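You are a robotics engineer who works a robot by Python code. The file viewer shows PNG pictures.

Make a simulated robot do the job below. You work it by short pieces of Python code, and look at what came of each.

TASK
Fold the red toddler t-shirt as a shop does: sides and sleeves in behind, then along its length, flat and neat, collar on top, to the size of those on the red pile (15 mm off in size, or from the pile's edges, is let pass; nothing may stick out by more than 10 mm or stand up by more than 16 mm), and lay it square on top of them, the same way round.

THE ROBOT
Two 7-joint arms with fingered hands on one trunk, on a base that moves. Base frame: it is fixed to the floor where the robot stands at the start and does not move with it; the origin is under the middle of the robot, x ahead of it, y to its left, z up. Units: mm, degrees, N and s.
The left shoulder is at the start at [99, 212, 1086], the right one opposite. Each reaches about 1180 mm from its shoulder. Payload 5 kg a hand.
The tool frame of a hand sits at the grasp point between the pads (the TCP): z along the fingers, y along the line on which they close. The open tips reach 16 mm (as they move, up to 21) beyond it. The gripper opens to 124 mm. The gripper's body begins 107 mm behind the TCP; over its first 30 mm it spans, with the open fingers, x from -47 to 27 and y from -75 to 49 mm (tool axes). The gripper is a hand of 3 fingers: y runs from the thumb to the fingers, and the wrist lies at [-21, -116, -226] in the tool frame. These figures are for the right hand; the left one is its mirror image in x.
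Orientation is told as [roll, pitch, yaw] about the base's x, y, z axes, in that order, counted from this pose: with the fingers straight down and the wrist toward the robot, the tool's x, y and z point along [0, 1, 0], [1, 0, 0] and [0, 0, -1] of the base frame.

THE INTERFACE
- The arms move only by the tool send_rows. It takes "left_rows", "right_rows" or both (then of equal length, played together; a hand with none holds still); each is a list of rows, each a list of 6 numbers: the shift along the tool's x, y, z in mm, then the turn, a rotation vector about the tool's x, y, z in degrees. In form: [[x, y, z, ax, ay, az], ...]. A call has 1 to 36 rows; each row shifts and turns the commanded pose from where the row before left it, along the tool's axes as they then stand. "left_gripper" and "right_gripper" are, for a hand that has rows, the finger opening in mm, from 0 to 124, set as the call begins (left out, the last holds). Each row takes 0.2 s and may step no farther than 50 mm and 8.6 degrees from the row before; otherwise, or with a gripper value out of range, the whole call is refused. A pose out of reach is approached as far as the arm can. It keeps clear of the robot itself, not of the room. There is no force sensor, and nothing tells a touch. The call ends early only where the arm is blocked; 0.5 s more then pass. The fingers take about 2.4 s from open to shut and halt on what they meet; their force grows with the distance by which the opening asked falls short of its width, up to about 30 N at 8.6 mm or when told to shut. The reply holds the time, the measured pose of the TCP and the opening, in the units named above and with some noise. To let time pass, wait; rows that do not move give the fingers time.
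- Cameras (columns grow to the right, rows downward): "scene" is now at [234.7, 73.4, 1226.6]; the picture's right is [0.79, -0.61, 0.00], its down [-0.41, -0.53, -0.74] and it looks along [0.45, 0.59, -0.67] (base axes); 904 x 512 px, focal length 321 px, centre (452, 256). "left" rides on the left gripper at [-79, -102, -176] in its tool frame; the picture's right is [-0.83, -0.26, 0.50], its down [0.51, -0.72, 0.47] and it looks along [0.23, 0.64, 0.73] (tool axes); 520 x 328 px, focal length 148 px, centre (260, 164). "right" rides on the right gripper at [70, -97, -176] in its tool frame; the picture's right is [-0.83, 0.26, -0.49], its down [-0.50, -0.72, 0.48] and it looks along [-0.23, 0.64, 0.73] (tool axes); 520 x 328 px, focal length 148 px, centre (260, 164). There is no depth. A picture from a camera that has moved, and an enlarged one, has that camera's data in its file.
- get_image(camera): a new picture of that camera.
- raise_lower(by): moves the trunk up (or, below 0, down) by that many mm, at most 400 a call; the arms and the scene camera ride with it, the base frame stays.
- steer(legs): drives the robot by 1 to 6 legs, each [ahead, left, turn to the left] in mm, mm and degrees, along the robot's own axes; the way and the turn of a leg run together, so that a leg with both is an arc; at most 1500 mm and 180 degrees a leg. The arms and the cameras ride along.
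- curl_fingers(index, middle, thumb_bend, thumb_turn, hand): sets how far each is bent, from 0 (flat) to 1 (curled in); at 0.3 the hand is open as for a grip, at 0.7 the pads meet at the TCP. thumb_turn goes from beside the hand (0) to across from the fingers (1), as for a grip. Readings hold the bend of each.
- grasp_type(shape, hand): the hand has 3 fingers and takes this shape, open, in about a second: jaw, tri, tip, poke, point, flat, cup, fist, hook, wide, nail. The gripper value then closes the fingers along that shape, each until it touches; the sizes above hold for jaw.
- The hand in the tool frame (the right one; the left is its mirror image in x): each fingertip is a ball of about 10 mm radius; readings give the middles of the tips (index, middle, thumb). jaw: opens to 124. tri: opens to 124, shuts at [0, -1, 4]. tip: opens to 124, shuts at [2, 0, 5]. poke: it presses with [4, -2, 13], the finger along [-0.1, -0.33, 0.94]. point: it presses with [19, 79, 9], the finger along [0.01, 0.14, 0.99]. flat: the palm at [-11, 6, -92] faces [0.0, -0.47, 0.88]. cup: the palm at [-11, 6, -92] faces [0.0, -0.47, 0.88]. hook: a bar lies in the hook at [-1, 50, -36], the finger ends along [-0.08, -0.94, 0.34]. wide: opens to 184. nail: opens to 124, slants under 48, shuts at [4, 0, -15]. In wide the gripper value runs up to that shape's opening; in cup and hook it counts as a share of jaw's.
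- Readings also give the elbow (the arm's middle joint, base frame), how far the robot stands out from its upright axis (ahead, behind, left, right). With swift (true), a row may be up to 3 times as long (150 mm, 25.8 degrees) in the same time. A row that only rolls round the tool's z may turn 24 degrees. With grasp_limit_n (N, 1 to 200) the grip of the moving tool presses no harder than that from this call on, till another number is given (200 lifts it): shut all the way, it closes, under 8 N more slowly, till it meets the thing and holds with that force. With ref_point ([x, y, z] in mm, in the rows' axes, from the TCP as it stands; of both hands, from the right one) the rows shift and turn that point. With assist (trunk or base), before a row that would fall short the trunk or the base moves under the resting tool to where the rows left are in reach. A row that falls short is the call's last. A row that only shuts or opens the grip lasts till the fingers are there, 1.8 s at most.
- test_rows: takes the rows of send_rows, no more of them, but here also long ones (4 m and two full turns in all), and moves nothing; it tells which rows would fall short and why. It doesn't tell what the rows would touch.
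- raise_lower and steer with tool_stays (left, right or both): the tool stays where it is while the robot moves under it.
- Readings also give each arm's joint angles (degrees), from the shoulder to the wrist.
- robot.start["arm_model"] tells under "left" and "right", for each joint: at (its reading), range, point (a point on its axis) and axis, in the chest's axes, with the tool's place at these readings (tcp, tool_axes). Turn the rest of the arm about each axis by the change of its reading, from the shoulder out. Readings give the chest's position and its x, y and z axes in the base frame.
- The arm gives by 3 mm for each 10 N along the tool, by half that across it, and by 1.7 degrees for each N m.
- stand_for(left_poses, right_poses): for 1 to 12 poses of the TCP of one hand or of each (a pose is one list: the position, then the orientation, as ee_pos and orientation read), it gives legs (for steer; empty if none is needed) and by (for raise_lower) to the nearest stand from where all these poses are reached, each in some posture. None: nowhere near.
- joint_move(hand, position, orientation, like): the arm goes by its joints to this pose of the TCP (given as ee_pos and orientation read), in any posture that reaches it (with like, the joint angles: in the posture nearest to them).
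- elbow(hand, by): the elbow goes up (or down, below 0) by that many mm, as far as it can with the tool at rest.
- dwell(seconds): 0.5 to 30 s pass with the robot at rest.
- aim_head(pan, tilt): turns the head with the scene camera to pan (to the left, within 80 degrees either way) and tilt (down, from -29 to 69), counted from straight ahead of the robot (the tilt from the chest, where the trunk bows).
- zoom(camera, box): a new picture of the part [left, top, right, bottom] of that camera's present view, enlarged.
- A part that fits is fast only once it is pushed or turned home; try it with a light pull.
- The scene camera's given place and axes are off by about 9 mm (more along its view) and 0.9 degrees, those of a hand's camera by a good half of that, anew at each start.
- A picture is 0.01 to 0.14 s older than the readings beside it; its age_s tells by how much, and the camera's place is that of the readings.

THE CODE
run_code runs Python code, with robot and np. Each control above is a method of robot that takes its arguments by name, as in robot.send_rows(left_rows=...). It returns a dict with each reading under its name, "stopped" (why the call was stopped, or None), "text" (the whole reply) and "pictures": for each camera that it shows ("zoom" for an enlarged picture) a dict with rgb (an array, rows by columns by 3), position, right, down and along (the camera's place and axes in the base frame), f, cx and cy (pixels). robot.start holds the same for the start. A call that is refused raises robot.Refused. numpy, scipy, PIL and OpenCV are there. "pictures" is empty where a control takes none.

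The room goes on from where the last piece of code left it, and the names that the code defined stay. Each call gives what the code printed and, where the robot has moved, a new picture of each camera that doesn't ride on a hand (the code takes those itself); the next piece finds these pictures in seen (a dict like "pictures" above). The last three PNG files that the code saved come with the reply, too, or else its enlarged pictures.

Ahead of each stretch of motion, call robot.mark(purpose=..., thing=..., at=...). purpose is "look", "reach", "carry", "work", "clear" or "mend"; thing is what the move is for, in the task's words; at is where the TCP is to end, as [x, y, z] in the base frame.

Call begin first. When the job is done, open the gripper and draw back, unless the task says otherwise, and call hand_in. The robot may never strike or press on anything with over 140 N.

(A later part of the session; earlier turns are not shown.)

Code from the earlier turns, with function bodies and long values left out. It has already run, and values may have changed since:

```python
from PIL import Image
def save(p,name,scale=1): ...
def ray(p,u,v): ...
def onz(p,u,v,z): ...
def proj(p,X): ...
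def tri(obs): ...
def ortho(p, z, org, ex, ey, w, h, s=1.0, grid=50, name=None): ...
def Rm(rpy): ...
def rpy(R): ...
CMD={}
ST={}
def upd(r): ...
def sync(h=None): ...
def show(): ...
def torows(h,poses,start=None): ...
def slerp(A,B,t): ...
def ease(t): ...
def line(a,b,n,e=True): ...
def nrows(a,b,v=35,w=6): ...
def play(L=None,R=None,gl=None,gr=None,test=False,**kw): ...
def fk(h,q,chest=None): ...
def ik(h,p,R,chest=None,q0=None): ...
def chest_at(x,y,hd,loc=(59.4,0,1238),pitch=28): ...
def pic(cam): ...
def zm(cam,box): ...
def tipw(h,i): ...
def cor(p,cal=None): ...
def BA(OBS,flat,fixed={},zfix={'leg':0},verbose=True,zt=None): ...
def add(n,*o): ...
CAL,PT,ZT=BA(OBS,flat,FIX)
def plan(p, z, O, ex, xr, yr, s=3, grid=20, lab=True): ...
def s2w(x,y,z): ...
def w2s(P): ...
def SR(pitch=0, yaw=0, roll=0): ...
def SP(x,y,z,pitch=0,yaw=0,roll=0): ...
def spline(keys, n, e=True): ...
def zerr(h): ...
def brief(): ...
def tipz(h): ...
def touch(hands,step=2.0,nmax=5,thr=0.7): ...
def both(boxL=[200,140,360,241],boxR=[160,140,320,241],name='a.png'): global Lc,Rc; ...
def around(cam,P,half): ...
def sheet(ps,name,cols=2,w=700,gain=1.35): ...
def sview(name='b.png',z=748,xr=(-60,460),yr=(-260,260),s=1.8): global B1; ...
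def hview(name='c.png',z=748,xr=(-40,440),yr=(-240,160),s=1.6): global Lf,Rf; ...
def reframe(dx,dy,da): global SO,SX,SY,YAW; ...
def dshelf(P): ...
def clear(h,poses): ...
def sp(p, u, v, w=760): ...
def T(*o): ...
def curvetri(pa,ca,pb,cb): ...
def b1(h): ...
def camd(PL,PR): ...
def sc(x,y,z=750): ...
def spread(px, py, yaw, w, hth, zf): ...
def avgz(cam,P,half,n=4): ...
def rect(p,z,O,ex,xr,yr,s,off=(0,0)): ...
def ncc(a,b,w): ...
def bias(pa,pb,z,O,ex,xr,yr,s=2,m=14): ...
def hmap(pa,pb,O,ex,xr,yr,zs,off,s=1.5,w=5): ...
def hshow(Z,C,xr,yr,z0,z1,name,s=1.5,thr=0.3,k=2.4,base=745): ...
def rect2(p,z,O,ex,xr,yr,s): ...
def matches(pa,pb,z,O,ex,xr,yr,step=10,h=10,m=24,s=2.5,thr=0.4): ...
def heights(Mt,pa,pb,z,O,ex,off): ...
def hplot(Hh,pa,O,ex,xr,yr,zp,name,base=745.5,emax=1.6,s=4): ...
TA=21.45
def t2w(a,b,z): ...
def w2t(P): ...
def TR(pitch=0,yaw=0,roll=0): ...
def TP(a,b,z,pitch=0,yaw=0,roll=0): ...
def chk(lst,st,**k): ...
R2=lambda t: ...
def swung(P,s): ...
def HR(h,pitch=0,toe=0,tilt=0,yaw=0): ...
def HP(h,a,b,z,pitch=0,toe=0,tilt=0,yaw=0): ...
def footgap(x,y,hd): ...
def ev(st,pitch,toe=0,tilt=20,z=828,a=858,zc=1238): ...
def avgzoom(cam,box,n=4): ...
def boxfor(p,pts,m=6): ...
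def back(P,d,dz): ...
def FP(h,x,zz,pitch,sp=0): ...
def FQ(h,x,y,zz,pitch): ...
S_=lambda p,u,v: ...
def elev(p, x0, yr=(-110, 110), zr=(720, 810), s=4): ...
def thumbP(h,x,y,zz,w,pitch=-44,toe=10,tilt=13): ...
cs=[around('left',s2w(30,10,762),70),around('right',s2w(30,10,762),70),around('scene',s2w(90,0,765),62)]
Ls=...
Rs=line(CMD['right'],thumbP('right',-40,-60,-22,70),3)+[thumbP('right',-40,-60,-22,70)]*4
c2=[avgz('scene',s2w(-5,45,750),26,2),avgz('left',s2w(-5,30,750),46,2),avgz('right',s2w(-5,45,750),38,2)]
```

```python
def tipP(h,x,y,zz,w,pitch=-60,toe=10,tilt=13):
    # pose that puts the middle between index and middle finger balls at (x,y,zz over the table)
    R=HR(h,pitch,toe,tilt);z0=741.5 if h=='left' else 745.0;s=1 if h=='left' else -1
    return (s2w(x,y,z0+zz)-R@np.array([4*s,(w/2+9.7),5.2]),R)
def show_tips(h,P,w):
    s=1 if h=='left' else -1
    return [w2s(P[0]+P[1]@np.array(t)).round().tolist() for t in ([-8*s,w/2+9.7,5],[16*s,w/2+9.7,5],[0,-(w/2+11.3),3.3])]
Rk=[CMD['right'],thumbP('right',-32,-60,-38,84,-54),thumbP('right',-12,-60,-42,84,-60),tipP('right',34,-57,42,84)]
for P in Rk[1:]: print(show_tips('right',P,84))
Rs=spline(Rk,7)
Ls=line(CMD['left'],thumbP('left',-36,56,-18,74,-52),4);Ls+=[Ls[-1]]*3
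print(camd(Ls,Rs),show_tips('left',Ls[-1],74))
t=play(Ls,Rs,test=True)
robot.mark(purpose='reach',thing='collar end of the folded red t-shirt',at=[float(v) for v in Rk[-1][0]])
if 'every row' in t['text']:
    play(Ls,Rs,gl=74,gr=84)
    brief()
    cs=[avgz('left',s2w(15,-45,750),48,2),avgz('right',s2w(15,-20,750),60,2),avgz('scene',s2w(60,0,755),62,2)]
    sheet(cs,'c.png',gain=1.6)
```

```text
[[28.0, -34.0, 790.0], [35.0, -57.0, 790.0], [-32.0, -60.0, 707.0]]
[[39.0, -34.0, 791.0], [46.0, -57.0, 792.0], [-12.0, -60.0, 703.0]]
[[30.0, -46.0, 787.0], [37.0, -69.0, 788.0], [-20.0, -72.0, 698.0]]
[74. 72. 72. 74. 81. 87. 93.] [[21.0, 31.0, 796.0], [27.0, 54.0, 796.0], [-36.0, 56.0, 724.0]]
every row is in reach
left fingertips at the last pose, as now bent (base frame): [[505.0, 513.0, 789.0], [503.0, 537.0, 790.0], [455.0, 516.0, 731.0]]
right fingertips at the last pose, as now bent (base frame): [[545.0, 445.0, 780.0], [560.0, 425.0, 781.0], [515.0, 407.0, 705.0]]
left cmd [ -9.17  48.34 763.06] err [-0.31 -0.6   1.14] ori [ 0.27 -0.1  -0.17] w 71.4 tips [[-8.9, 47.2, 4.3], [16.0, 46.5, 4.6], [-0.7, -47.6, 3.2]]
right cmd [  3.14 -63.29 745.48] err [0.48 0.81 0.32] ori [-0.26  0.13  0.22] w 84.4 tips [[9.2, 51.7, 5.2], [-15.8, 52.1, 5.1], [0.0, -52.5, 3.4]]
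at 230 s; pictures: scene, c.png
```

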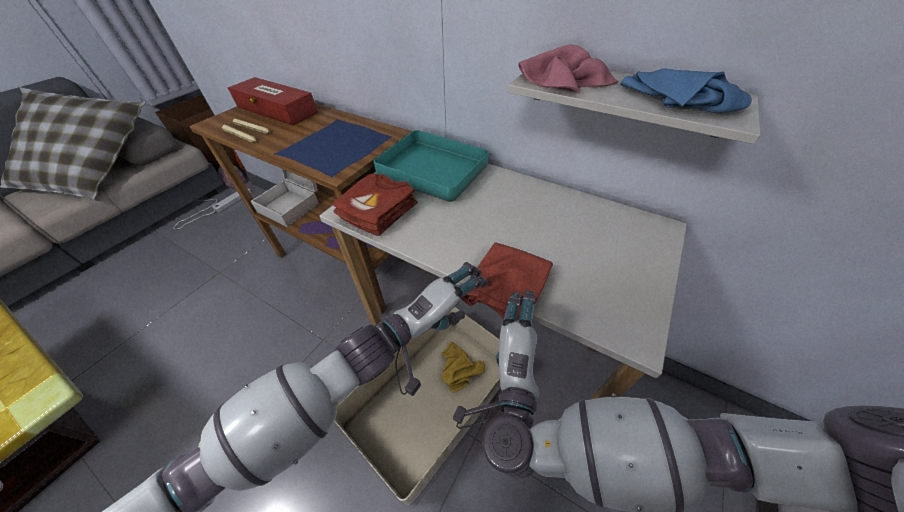

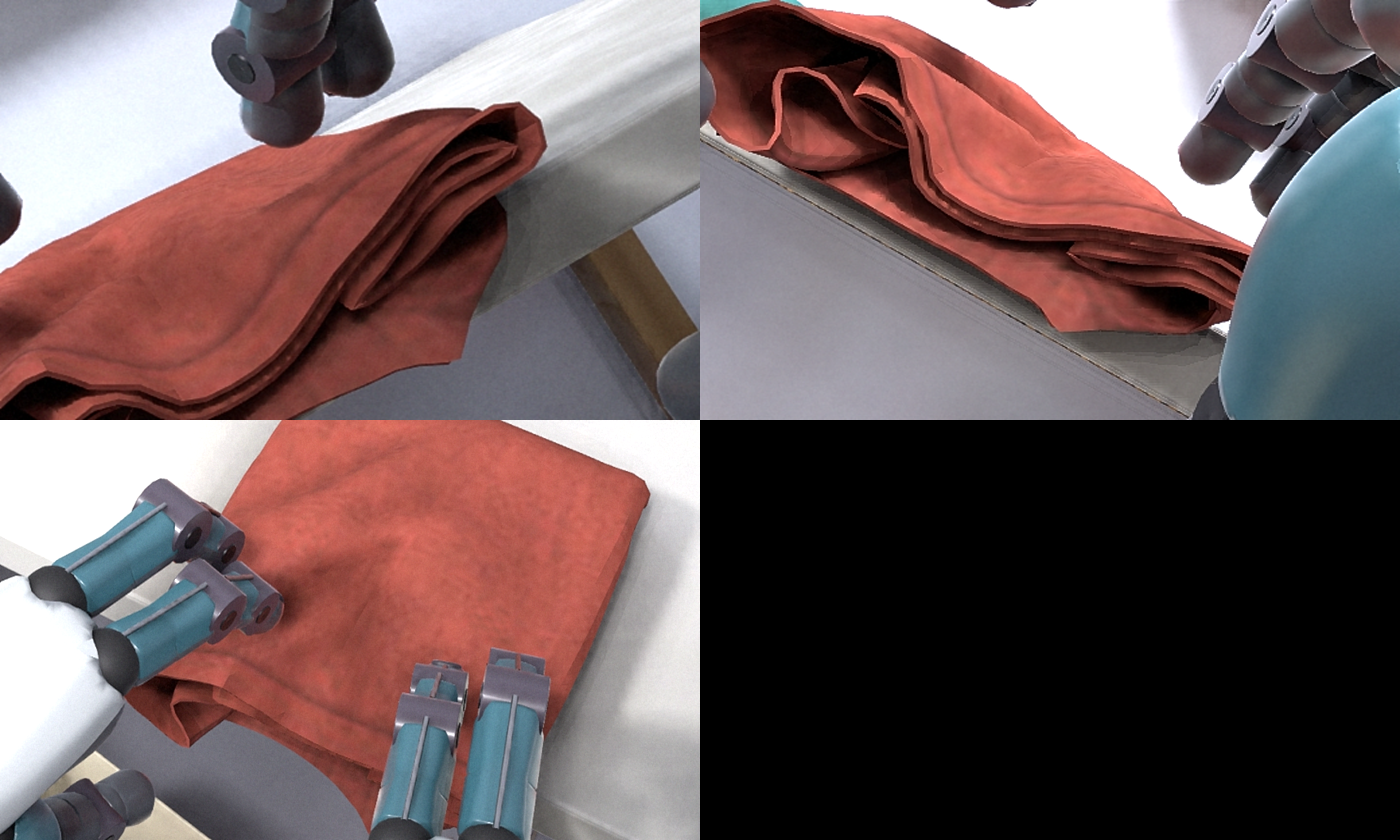

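```python
for pt in (-70,-80,-90):
    print(pt);chk([('left',tipP('left',28,58,20,4,pt)),('right',tipP('right',28,-57,20,4,pt))],(36.5,45,39.9))
print(ST['left_joint angles'],ST['right_joint angles'],ST['chest position'])
print('index',T(S_(cs[0],281,108),S_(cs[1],516,150)))
print('tip',T(S_(cs[0],461,360),S_(cs[1],362,331)))
print('flap corner',T(S_(cs[0],352,308),S_(cs[1],370,254)))
Image.fromarray(np.vstack([np.hstack([elev(c,x0,zr=(700,800),s=3) for c in (cs[0],cs[1])]) for x0 in (5,35)])).save('a.png')
```

```text
-70
  left [661. 317. 752.] [ 23.  28. -23. 101.  -2.  22.  21.] err 0.0 margin 43 elbow [-11. 451. 797.]
  right [661. 204. 756.] [  76.   32. -110.  107.  -63. -100.  107.] err 0.0 margin 15 elbow [ 552. -261.  934.]
-80
  left [663. 317. 751.] [ 24.  24. -22.  95.  -2.  36.  16.] err 0.0 margin 47 elbow [  2. 426. 784.]
  right [663. 204. 754.] [  72.   30. -108.  100.  -75. -101.  106.] err 0.0 margin 14 elbow [ 534. -257.  913.]
-90
  left [665. 317. 750.] [ 26.  21. -22.  87.  -1.  50.  12.] err 0.0 margin 44 elbow [ 26. 409. 775.]
  right [665. 204. 753.] [  69.   29. -106.   93.  -85. -102.  106.] err 0.0 margin 13 elbow [ 518. -252.  894.]
[24.2, 37.6, -28.1, 114.9, 0.4, -3.6, 30.1] [77.4, 32.6, -111.1, 112.4, -53.8, -99.9, 107.6] [84.6, 81.4, 1238.5]
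index (array([ 12.61, -45.94, 782.4 ]), array([4.2, 4.2]))
tip (array([-16.45, -39.12, 723.34]), array([3.7, 3.7]))
flap corner (array([ -4.38, -30.04, 739.5 ]), array([3.5, 3.5]))
at 230 s; pictures: a.png
```

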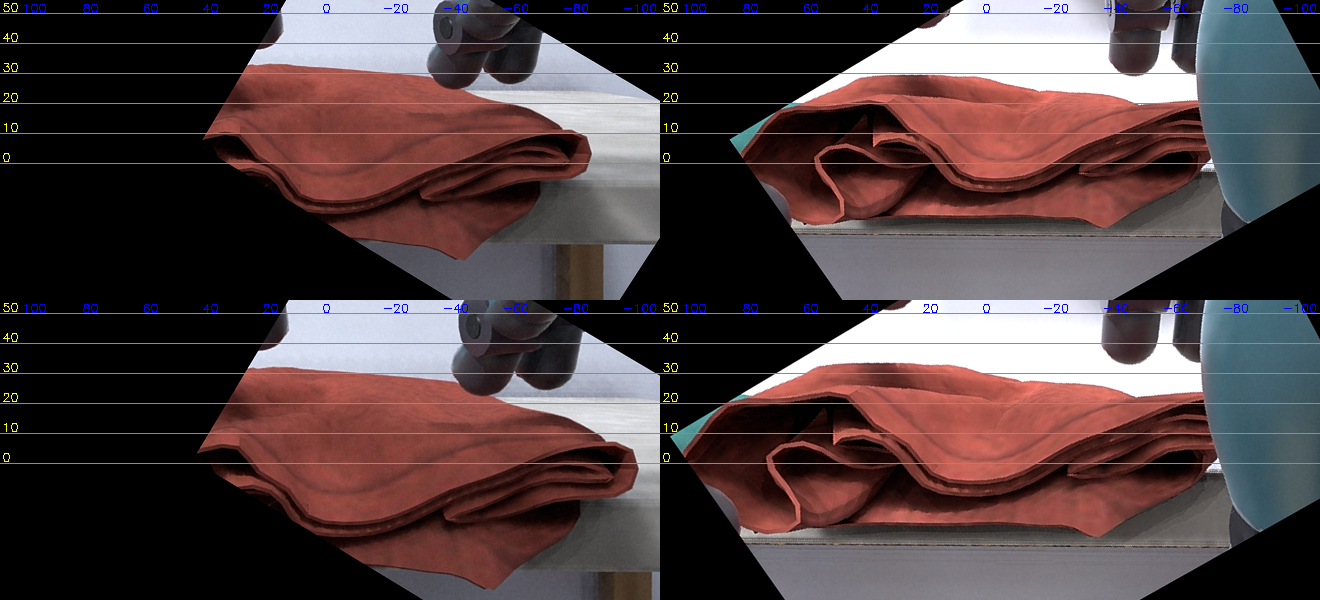

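```python
Pz=avgz('scene',t2w(790,701,790),50,5)
ta=np.array([np.cos(np.radians(TA)),np.sin(np.radians(TA))])
Image.fromarray(plan(Pz,799,[0,0],ta,(660,920),(590,810),4)).save('a.png')
sheet([Pz],'b.png',cols=1,w=1200,gain=1.6)
print({k:w2t(v).round() for k,v in PT.items() if k.startswith('p') and np.size(v)==3})
```

```text
{'pitN': array([764., 231., 748.]), 'pitF': array([1059.,  294.,  748.]), 'pcolR': array([888., 658., 799.]), 'pcolL': array([886., 748., 797.]), 'pNR': array([702., 625., 790.]), 'pNL': array([699., 778., 799.]), 'pFR': array([862., 617., 802.]), 'pbNR': array([701., 622., 750.]), 'pbFR': array([868., 610., 753.])}
at 230 s; pictures: a.png, b.png
```

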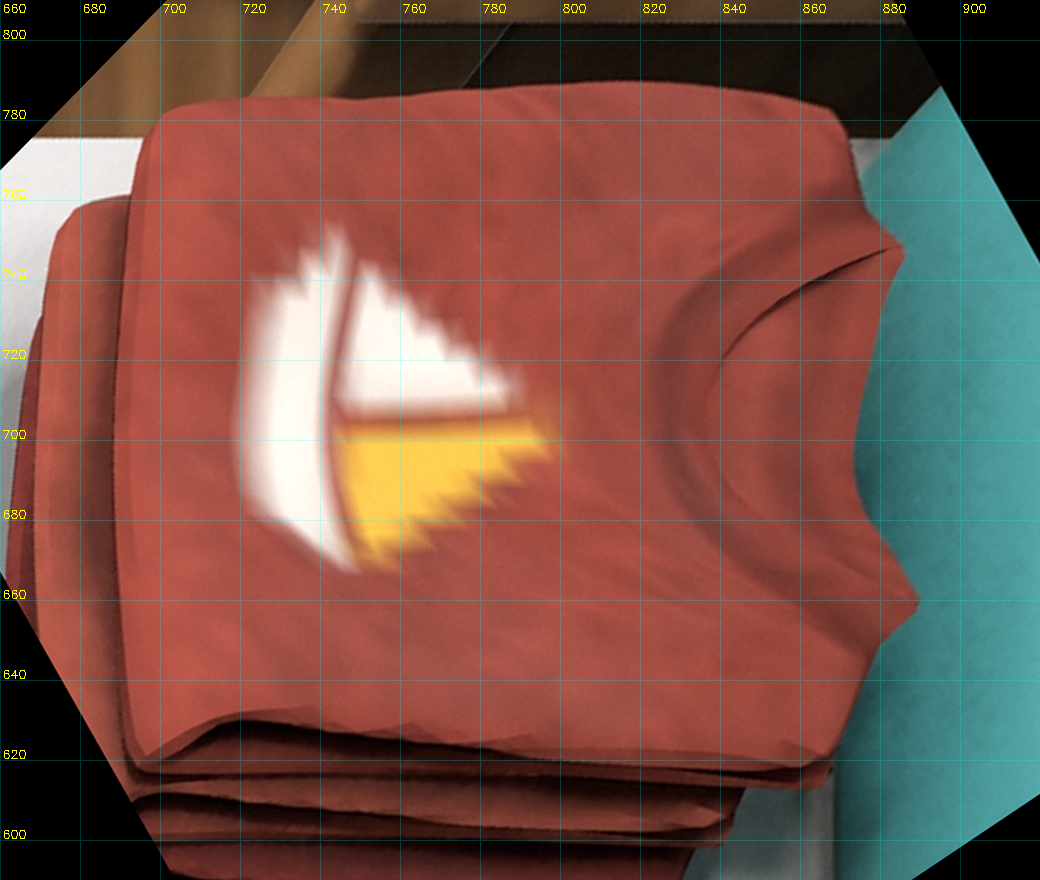

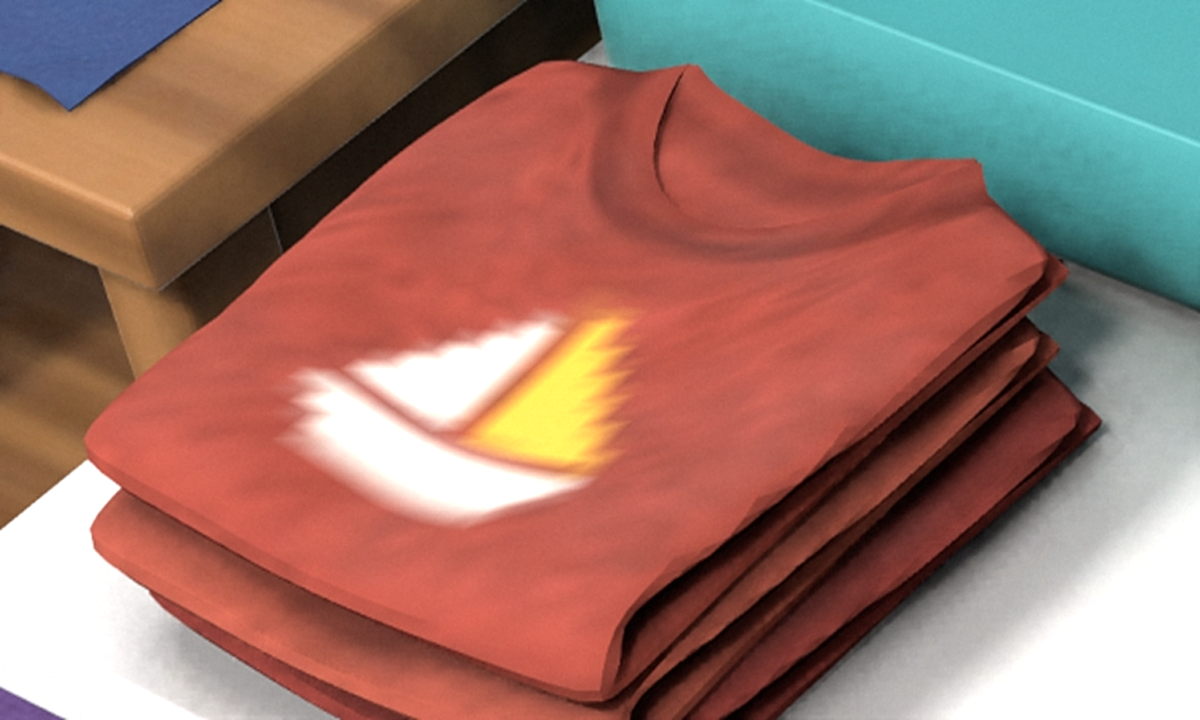

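```python
Rg=HP('right',643+19,260-54,749,-78,10,13)
print(show_tips('right',Rg,48),show_tips('right',Rg,4))
Rs=spline([CMD['right'],HP('right',643+9,260-58,745,-70,10,13),Rg],4)
print([show_tips('right',P,w) for P,w in zip(Rs,(70,60,50,50))])
play(None,Rs,gr=52)
b1('right')
cs=[avgz('left',s2w(15,-45,750),48,2),avgz('right',s2w(15,-20,750),60,2)]
sheet(cs,'c.png',gain=1.6)
```

```text
[[29.0, -39.0, 779.0], [35.0, -62.0, 782.0], [15.0, -59.0, 714.0]] [[24.0, -43.0, 758.0], [30.0, -66.0, 761.0], [19.0, -56.0, 735.0]]
[[[26.0, -45.0, 782.0], [33.0, -68.0, 783.0], [-13.0, -69.0, 703.0]], [[25.0, -43.0, 779.0], [31.0, -66.0, 781.0], [-3.0, -65.0, 706.0]], [[26.0, -41.0, 777.0], [32.0, -64.0, 780.0], [7.0, -61.0, 711.0]], [[29.0, -39.0, 780.0], [35.0, -62.0, 783.0], [15.0, -60.0, 713.0]]]
right cmd [ 19. -54. 749.] err [0.1  0.58 0.7 ] w 54.0 tips [[9.6, 36.4, 5.2], [-14.6, 35.4, 4.8], [-0.7, -37.7, 5.0]]
at 232 s; pictures: scene, c.png
```

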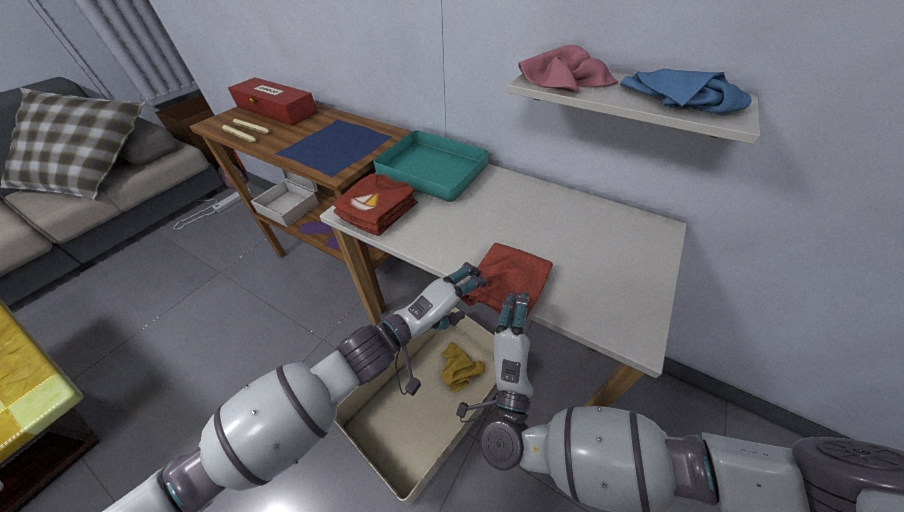

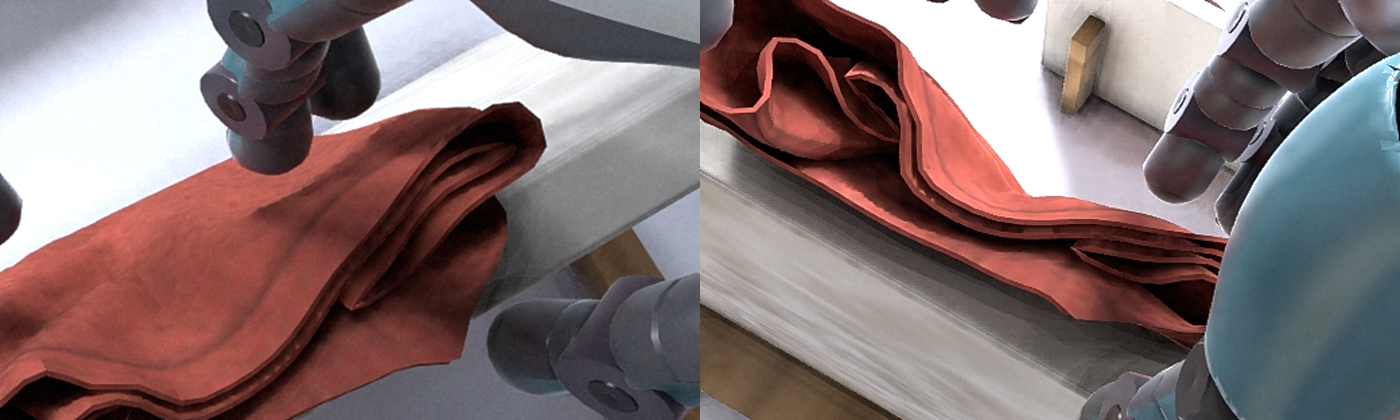

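```python
robot.mark(purpose='work',thing='collar end of the folded red t-shirt',at=[float(v) for v in Rg[0]])
Rs=[HP('right',643+x,260-54,z,-78,10,13) for x,z in [(19,748.5),(19.5,748.5),(20,749),(20,749.5),(20,750),(20,750.5),(20,751)]]
play(None,Rs,gr=0,grasp_limit_n=12)
b1('right')
cs=[avgz('left',s2w(15,-30,750),56,2),avgz('right',s2w(15,0,750),66,2),avgz('scene',s2w(60,0,755),62,2),avgz('left',s2w(0,30,750),46,2)]
sheet(cs,'c.png',gain=1.6)
```

```text
right cmd [ 20. -54. 751.] err [0.4  1.15 1.2 ] w 0.0 tips [[8.6, 6.8, 6.1], [-15.4, 8.3, 5.9], [0.4, -16.5, 5.0]]
at 235 s; pictures: scene, c.png
```

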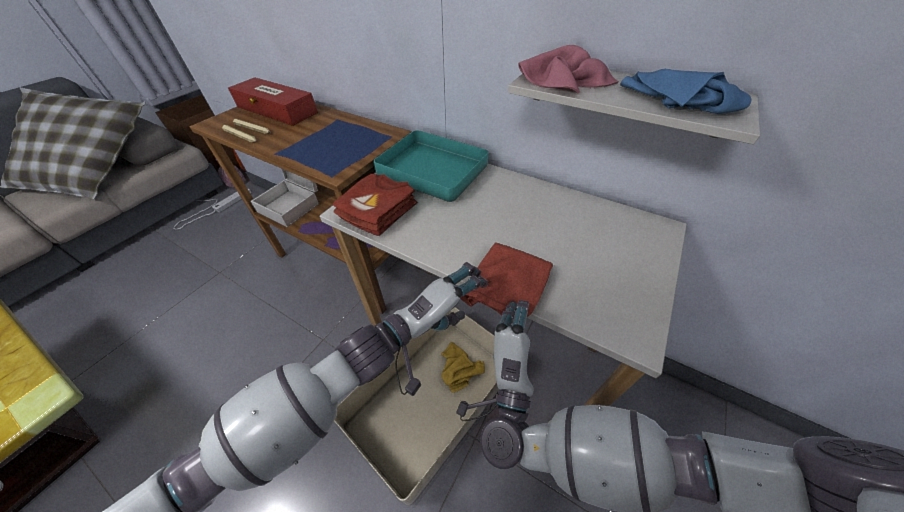

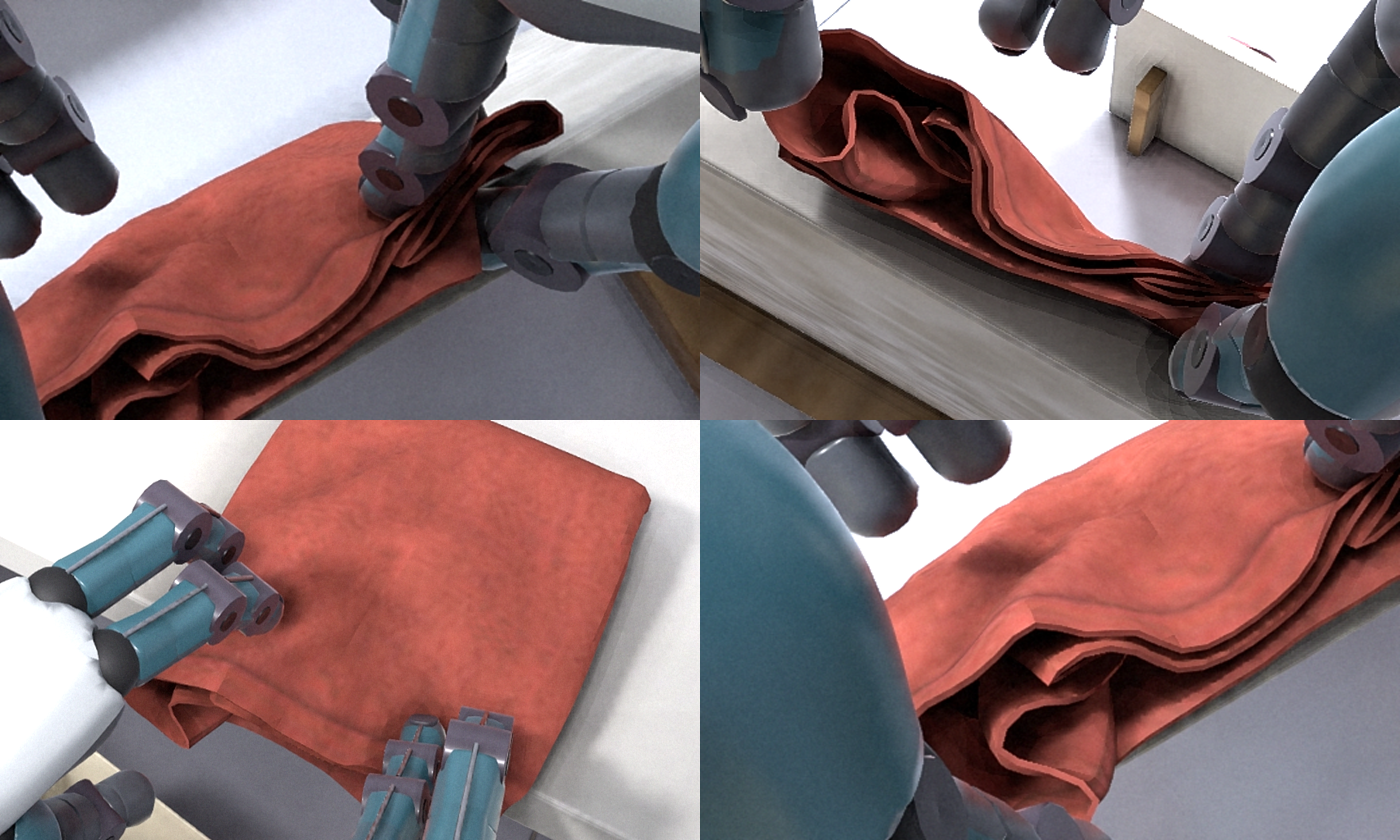

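```python
c2=[avgz('scene',s2w(-5,45,748),24,3),avgz('left',s2w(-5,40,748),36,3),avgz('right',s2w(-5,48,748),36,3)]
sheet(c2,'c.png',gain=1.8)
```

```text
at 235 s; pictures: c.png
```

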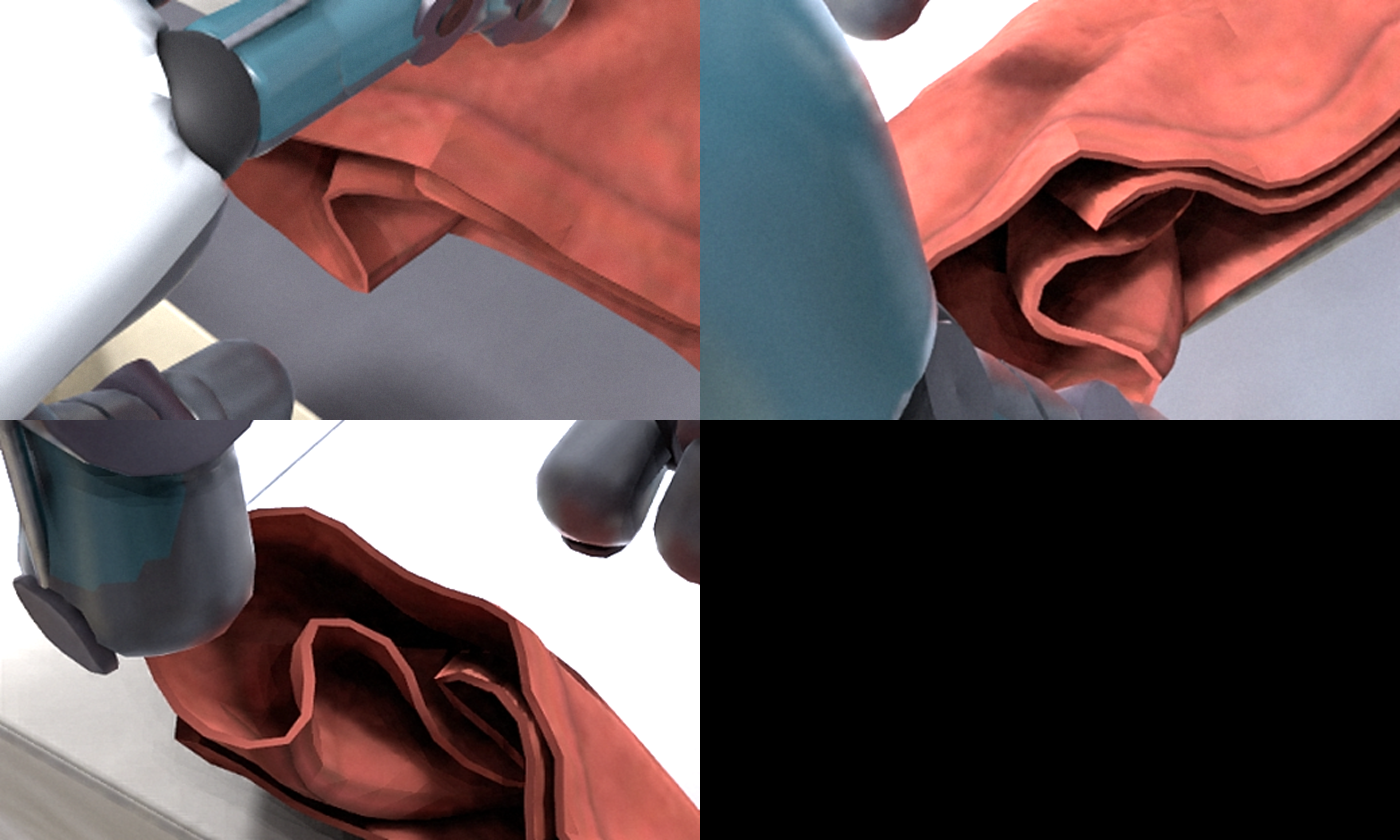

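```python
print('thumb',T(S_(c2[0],238,392),S_(c2[2],165,145)), w2s(CMD['left'][0]+CMD['left'][1]@np.array(ST['left_fingertips'][2])))
print('corner',T(S_(c2[0],368,292),S_(c2[2],290,320)))
print('apex',T(S_(c2[0],328,200),S_(c2[2],315,203)))
print('P',T(S_(c2[0],417,193),S_(c2[2],438,257)))
print('V',T(S_(c2[0],465,217),S_(c2[2],525,365)))
Image.fromarray(np.hstack([elev(c,-2,yr=(-10,100),zr=(705,785),s=6) for c in (c2[1],c2[2])])).save('a.png')
```

```text
thumb (array([-38.15,  51.92, 732.04]), array([0.3, 0.3])) [-35.85  55.23 724.11]
corner (array([ -6.92,  42.3 , 729.46]), array([0.9, 0.9]))
apex (array([ -3.86,  53.  , 746.47]), array([1., 1.]))
P (array([  3.2 ,  38.09, 750.74]), array([0.9, 0.9]))
V (array([  8.33,  25.01, 745.11]), array([4., 4.]))
at 235 s; pictures: a.png
```

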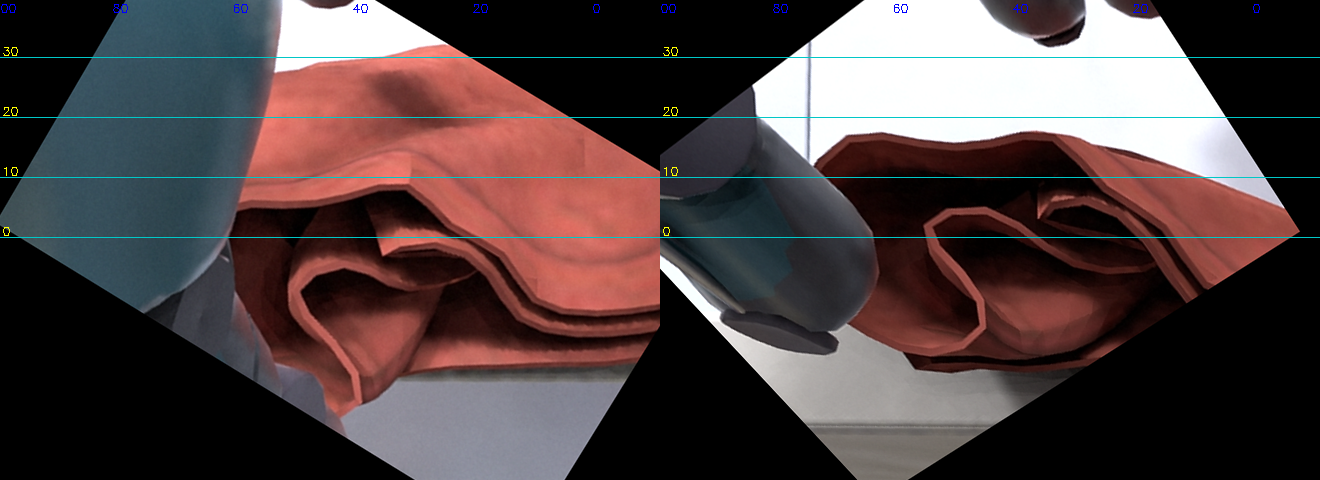

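```python
TH=lambda x,y,z,w=74,pitch=-52: thumbP('left',x+3,y+4,z-749.5,w,pitch)
Ls=[TH(*k) for k in [(-30,42,735),(-19,34,737),(-8,33,736),(-1,35,737),(1,42,741),(1,50,744),(1,58,745),(1,61,745)]]
print(camd(Ls,[CMD['right']]*len(Ls)))
robot.mark(purpose='mend',thing='pleat in the hem corner of the red toddler t-shirt',at=[float(v) for v in Ls[-1][0]])
if camd(Ls,[CMD['right']]*len(Ls)).min()>55:
    play(Ls,None)
    b1('left')
    c2=[avgz('scene',s2w(0,45,748),30,2),avgz('left',s2w(0,35,748),46,2),avgz('right',s2w(0,45,748),44,2)]
    sheet(c2,'c.png',gain=1.8)
```

```text
[128. 123. 121. 122. 129. 136. 141. 142.]
left cmd [ 30.83  57.34 776.56] err [-0.18 -0.44  1.34] w 71.4 tips [[-8.9, 47.2, 4.3], [16.0, 46.5, 4.6], [-0.7, -47.6, 3.2]]
at 237 s; pictures: scene, c.png
```

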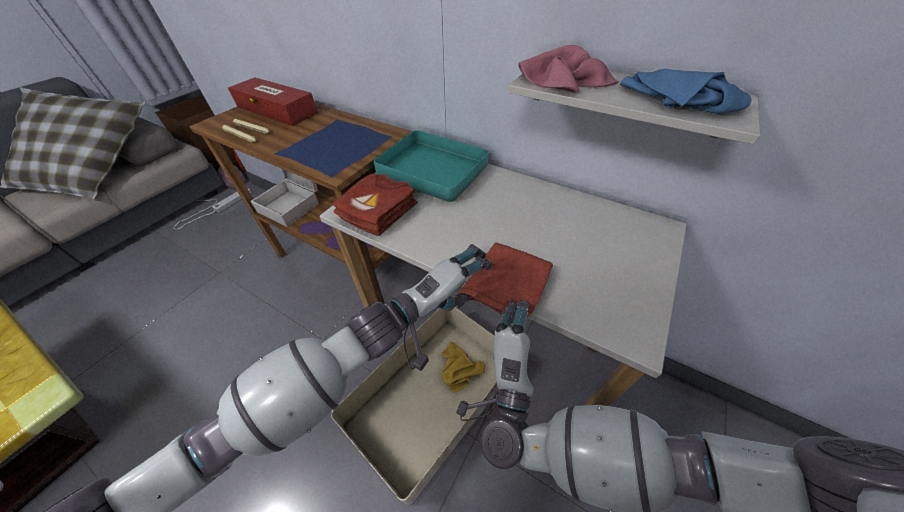

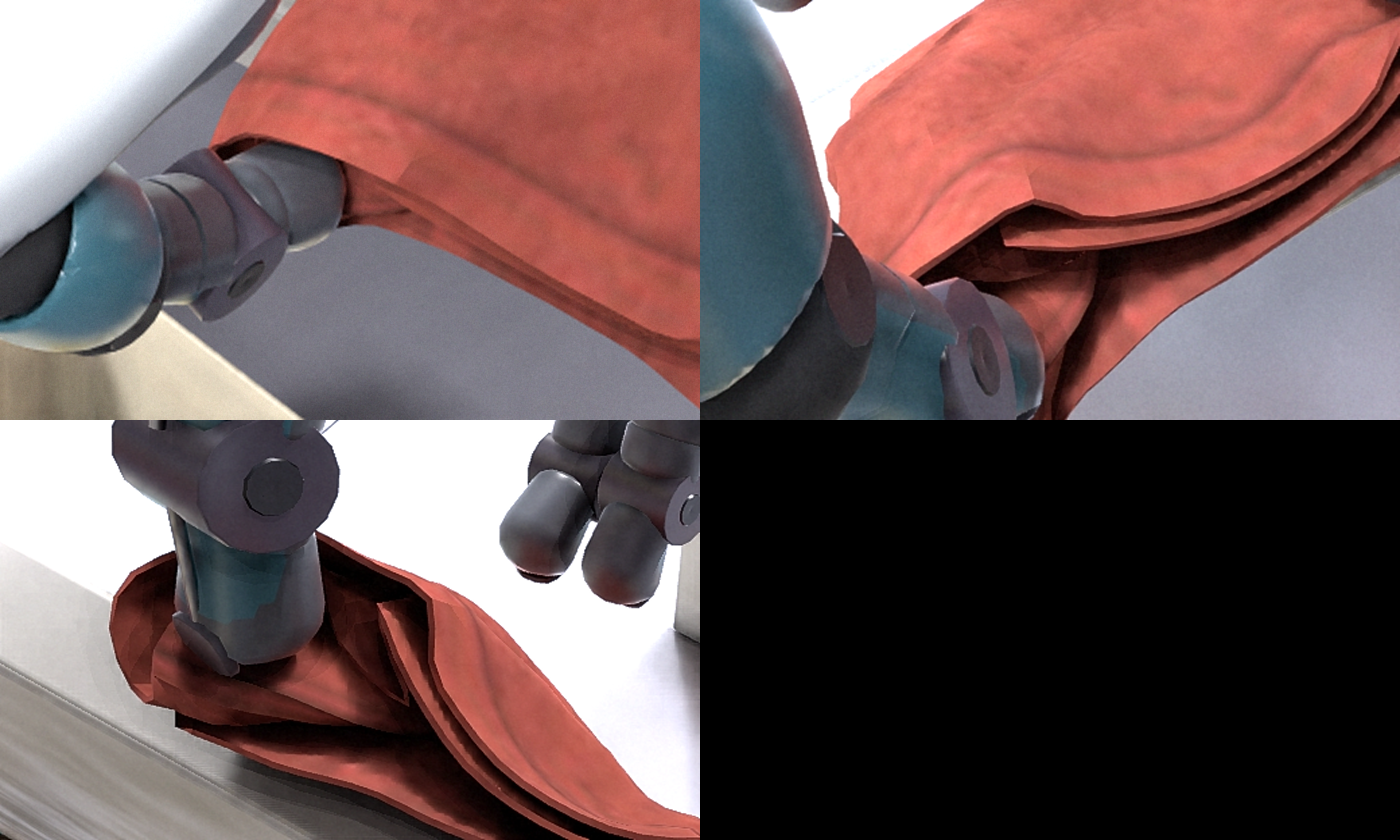

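```python
Ls=[TH(*k) for k in [(1,55,741),(2,46,738),(2,37,736),(2,29,735),(1,23,735)]]
print(camd(Ls,[CMD['right']]*len(Ls)))
play(Ls,None)
c2=[avgz('scene',s2w(0,40,748),30,2),avgz('left',s2w(0,35,748),46,2),avgz('right',s2w(0,40,748),44,2)]
sheet(c2,'c.png',gain=1.8)
```

```text
[136. 128. 122. 118. 115.]
at 238 s; pictures: scene, c.png
```

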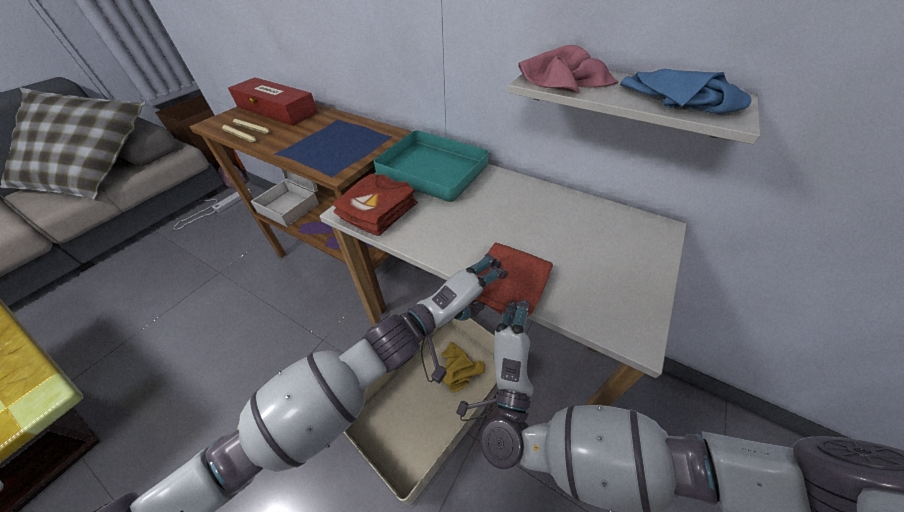

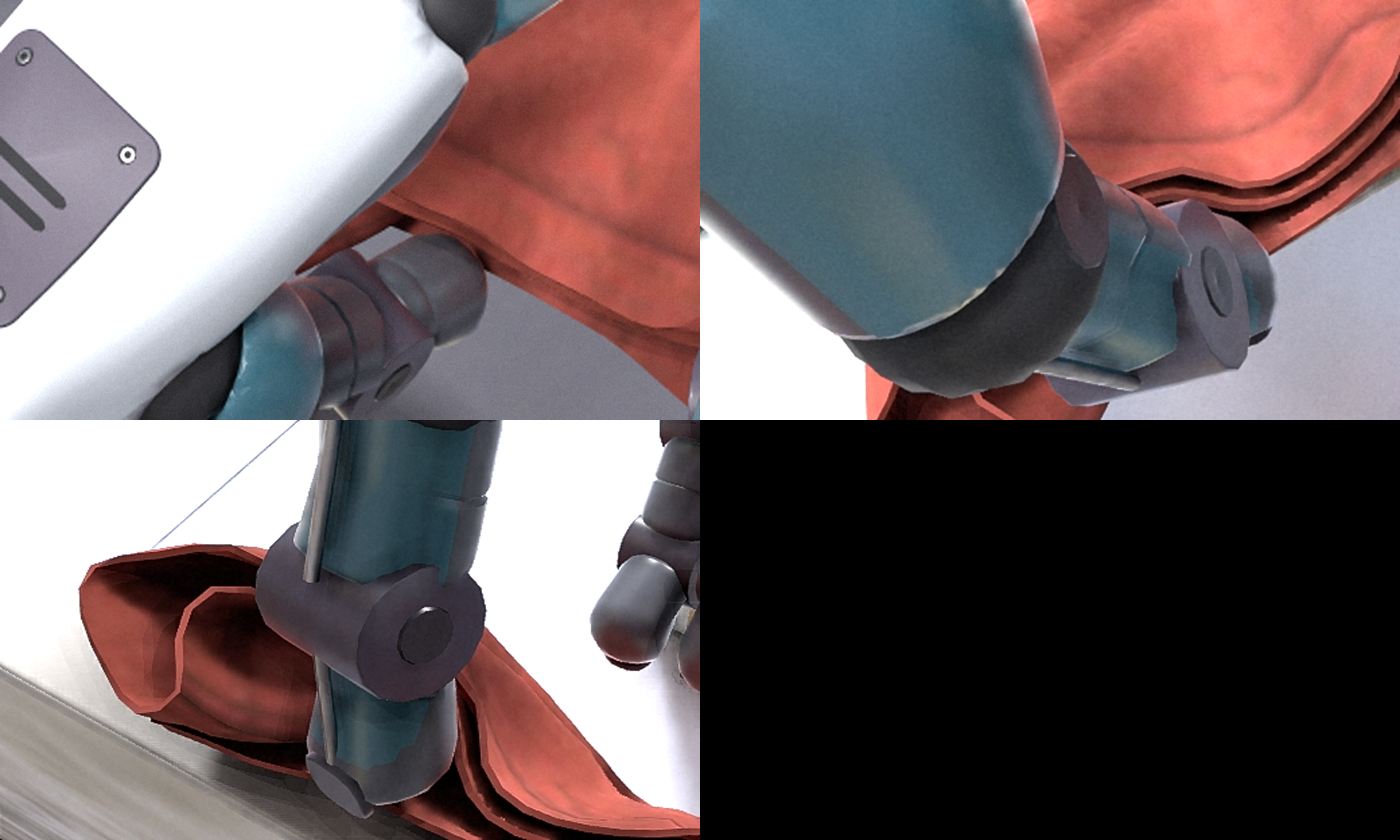

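```python
Ls=[TH(*k) for k in [(-8,24,736),(-20,30,736),(-30,45,734),(-34,62,731),(-34,76,729)]]
play(Ls,None)
c2=[avgz('scene',s2w(0,50,748),30,2),avgz('left',s2w(0,35,748),50,2),avgz('right',s2w(0,45,748),44,2),avgz('scene',s2w(90,0,765),62,2)]
sheet(c2,'c.png',gain=1.8)
Image.fromarray(np.hstack([elev(c,0,yr=(-10,110),zr=(705,785),s=5.5) for c in (c2[1],c2[2])])).save('a.png')
```

```text
at 240 s; pictures: scene, c.png, a.png
```

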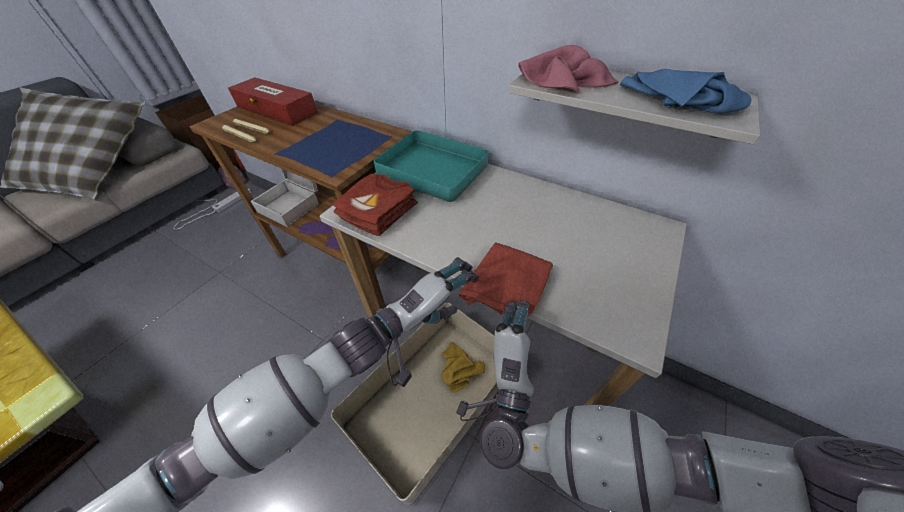

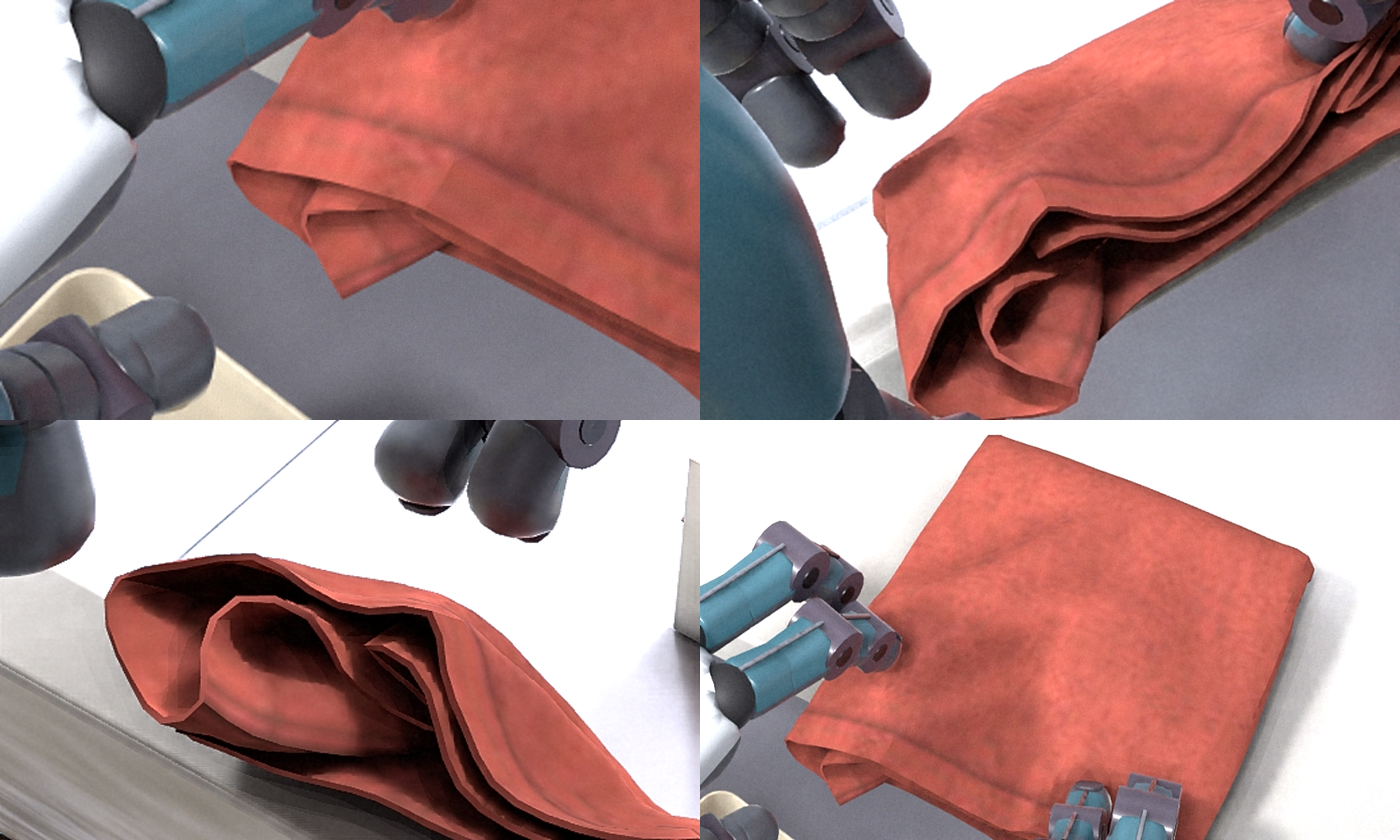

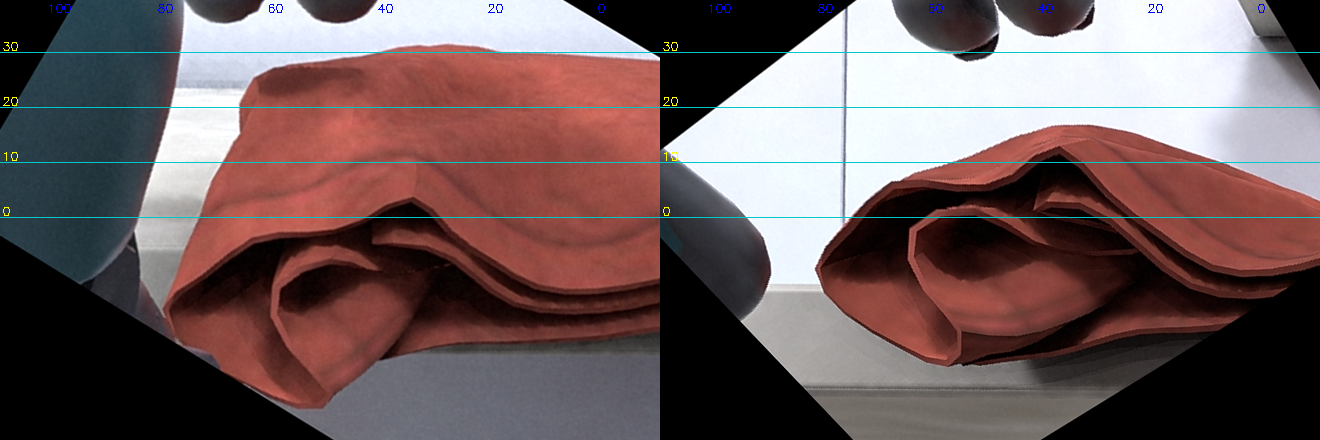

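```python
LP=lambda x,y,z,p=-78: HP('left',643+x+3,260+y+4,z-4,p,10,13)
Lk=[CMD['left'],TH(-26,74,708,66,-62),TH(-6,68,700,62,-72),LP(14,58,742),LP(18,54,733),LP(20,50,729)]
for P in Lk[1:]: print(show_tips('left',P,62))
Ls=spline(Lk,9)
print(camd(Ls,[CMD['right']]*9))
t=play(Ls,None,test=True)
robot.mark(purpose='reach',thing='collar end of the folded red t-shirt',at=[float(v) for v in Lk[-1][0]])
if 'every row' in t['text']:
    play(Ls,None,gl=62)
    b1('left')
    c2=[avgz('left',s2w(10,25,745),56,2),avgz('right',s2w(10,40,745),50,2)]
    sheet(c2,'c.png',gain=1.8)
```

```text
[[16.0, 55.0, 773.0], [22.0, 78.0, 774.0], [-22.0, 78.0, 702.0]]
[[22.0, 50.0, 768.0], [28.0, 73.0, 771.0], [-3.0, 72.0, 692.0]]
[[28.0, 46.0, 775.0], [34.0, 69.0, 778.0], [11.0, 69.0, 696.0]]
[[32.0, 42.0, 766.0], [38.0, 65.0, 769.0], [15.0, 65.0, 687.0]]
[[34.0, 38.0, 762.0], [40.0, 61.0, 765.0], [17.0, 61.0, 683.0]]
[135. 124. 114. 105.  95.  90.  88.  87.  84.]
every row is in reach
left fingertips at the last pose, as now bent (base frame): [[522.0, 523.0, 769.0], [520.0, 548.0, 772.0], [495.0, 540.0, 679.0]]
left cmd [ 23.  54. 725.] err [-0.32 -0.41  0.1 ] w 61.0 tips [[-7.4, 40.5, 4.7], [15.4, 40.6, 4.7], [0.5, -42.1, 2.5]]
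at 242 s; pictures: scene, c.png
```

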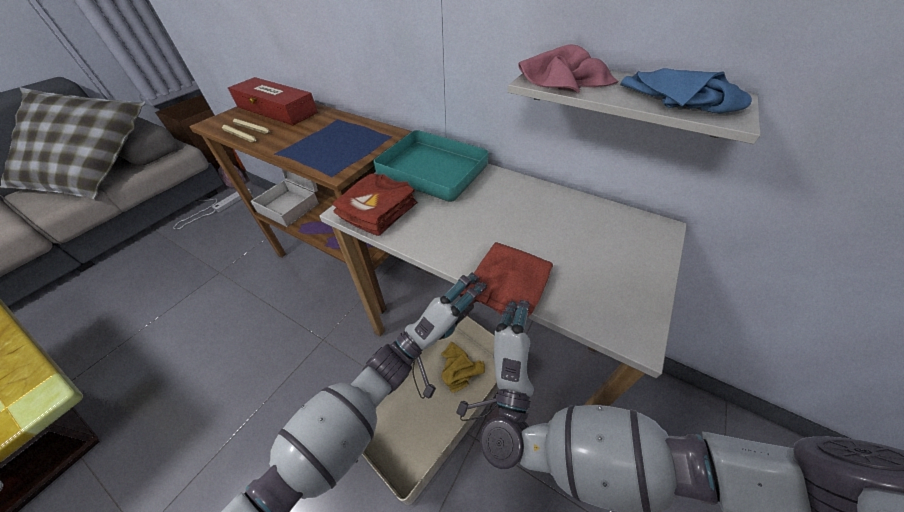

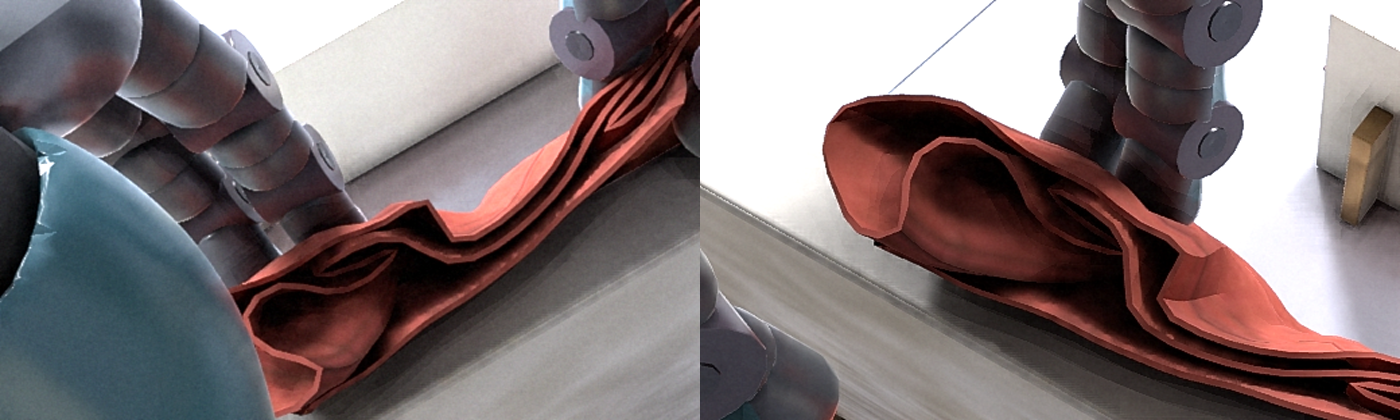

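```python
robot.mark(purpose='work',thing='collar end of the folded red t-shirt',at=[float(v) for v in LP(20,51,751)[0]])
Ls=[LP(x,y,z) for x,y,z in [(20.5,50,736),(21,50,741),(21,50.5,745),(21,51,748),(20.5,51,750),(20,51,751),(20,51,751),(20,51,751)]]
play(Ls,None,gl=0,grasp_limit_n=12)
brief()
c2=[avgz('left',s2w(10,0,748),66,2),avgz('right',s2w(10,30,748),56,2),avgz('scene',s2w(80,0,765),66,2)]
sheet(c2,'c.png',gain=1.8)
```

```text
left cmd [ 23.  55. 747.] err [-0.66 -0.64  0.5 ] ori [ 1.15  0.13 -1.15] w 4.9 tips [[-7.4, 8.9, 5.4], [15.4, 9.2, 4.9], [0.2, -19.5, 3.9]]
right cmd [ 20. -54. 751.] err [0.49 1.11 1.4 ] ori [-0.45 -0.27  0.35] w 0.0 tips [[8.6, 6.8, 6.1], [-15.7, 7.5, 6.2], [0.0, -16.9, 4.4]]
at 246 s; pictures: scene, c.png
```

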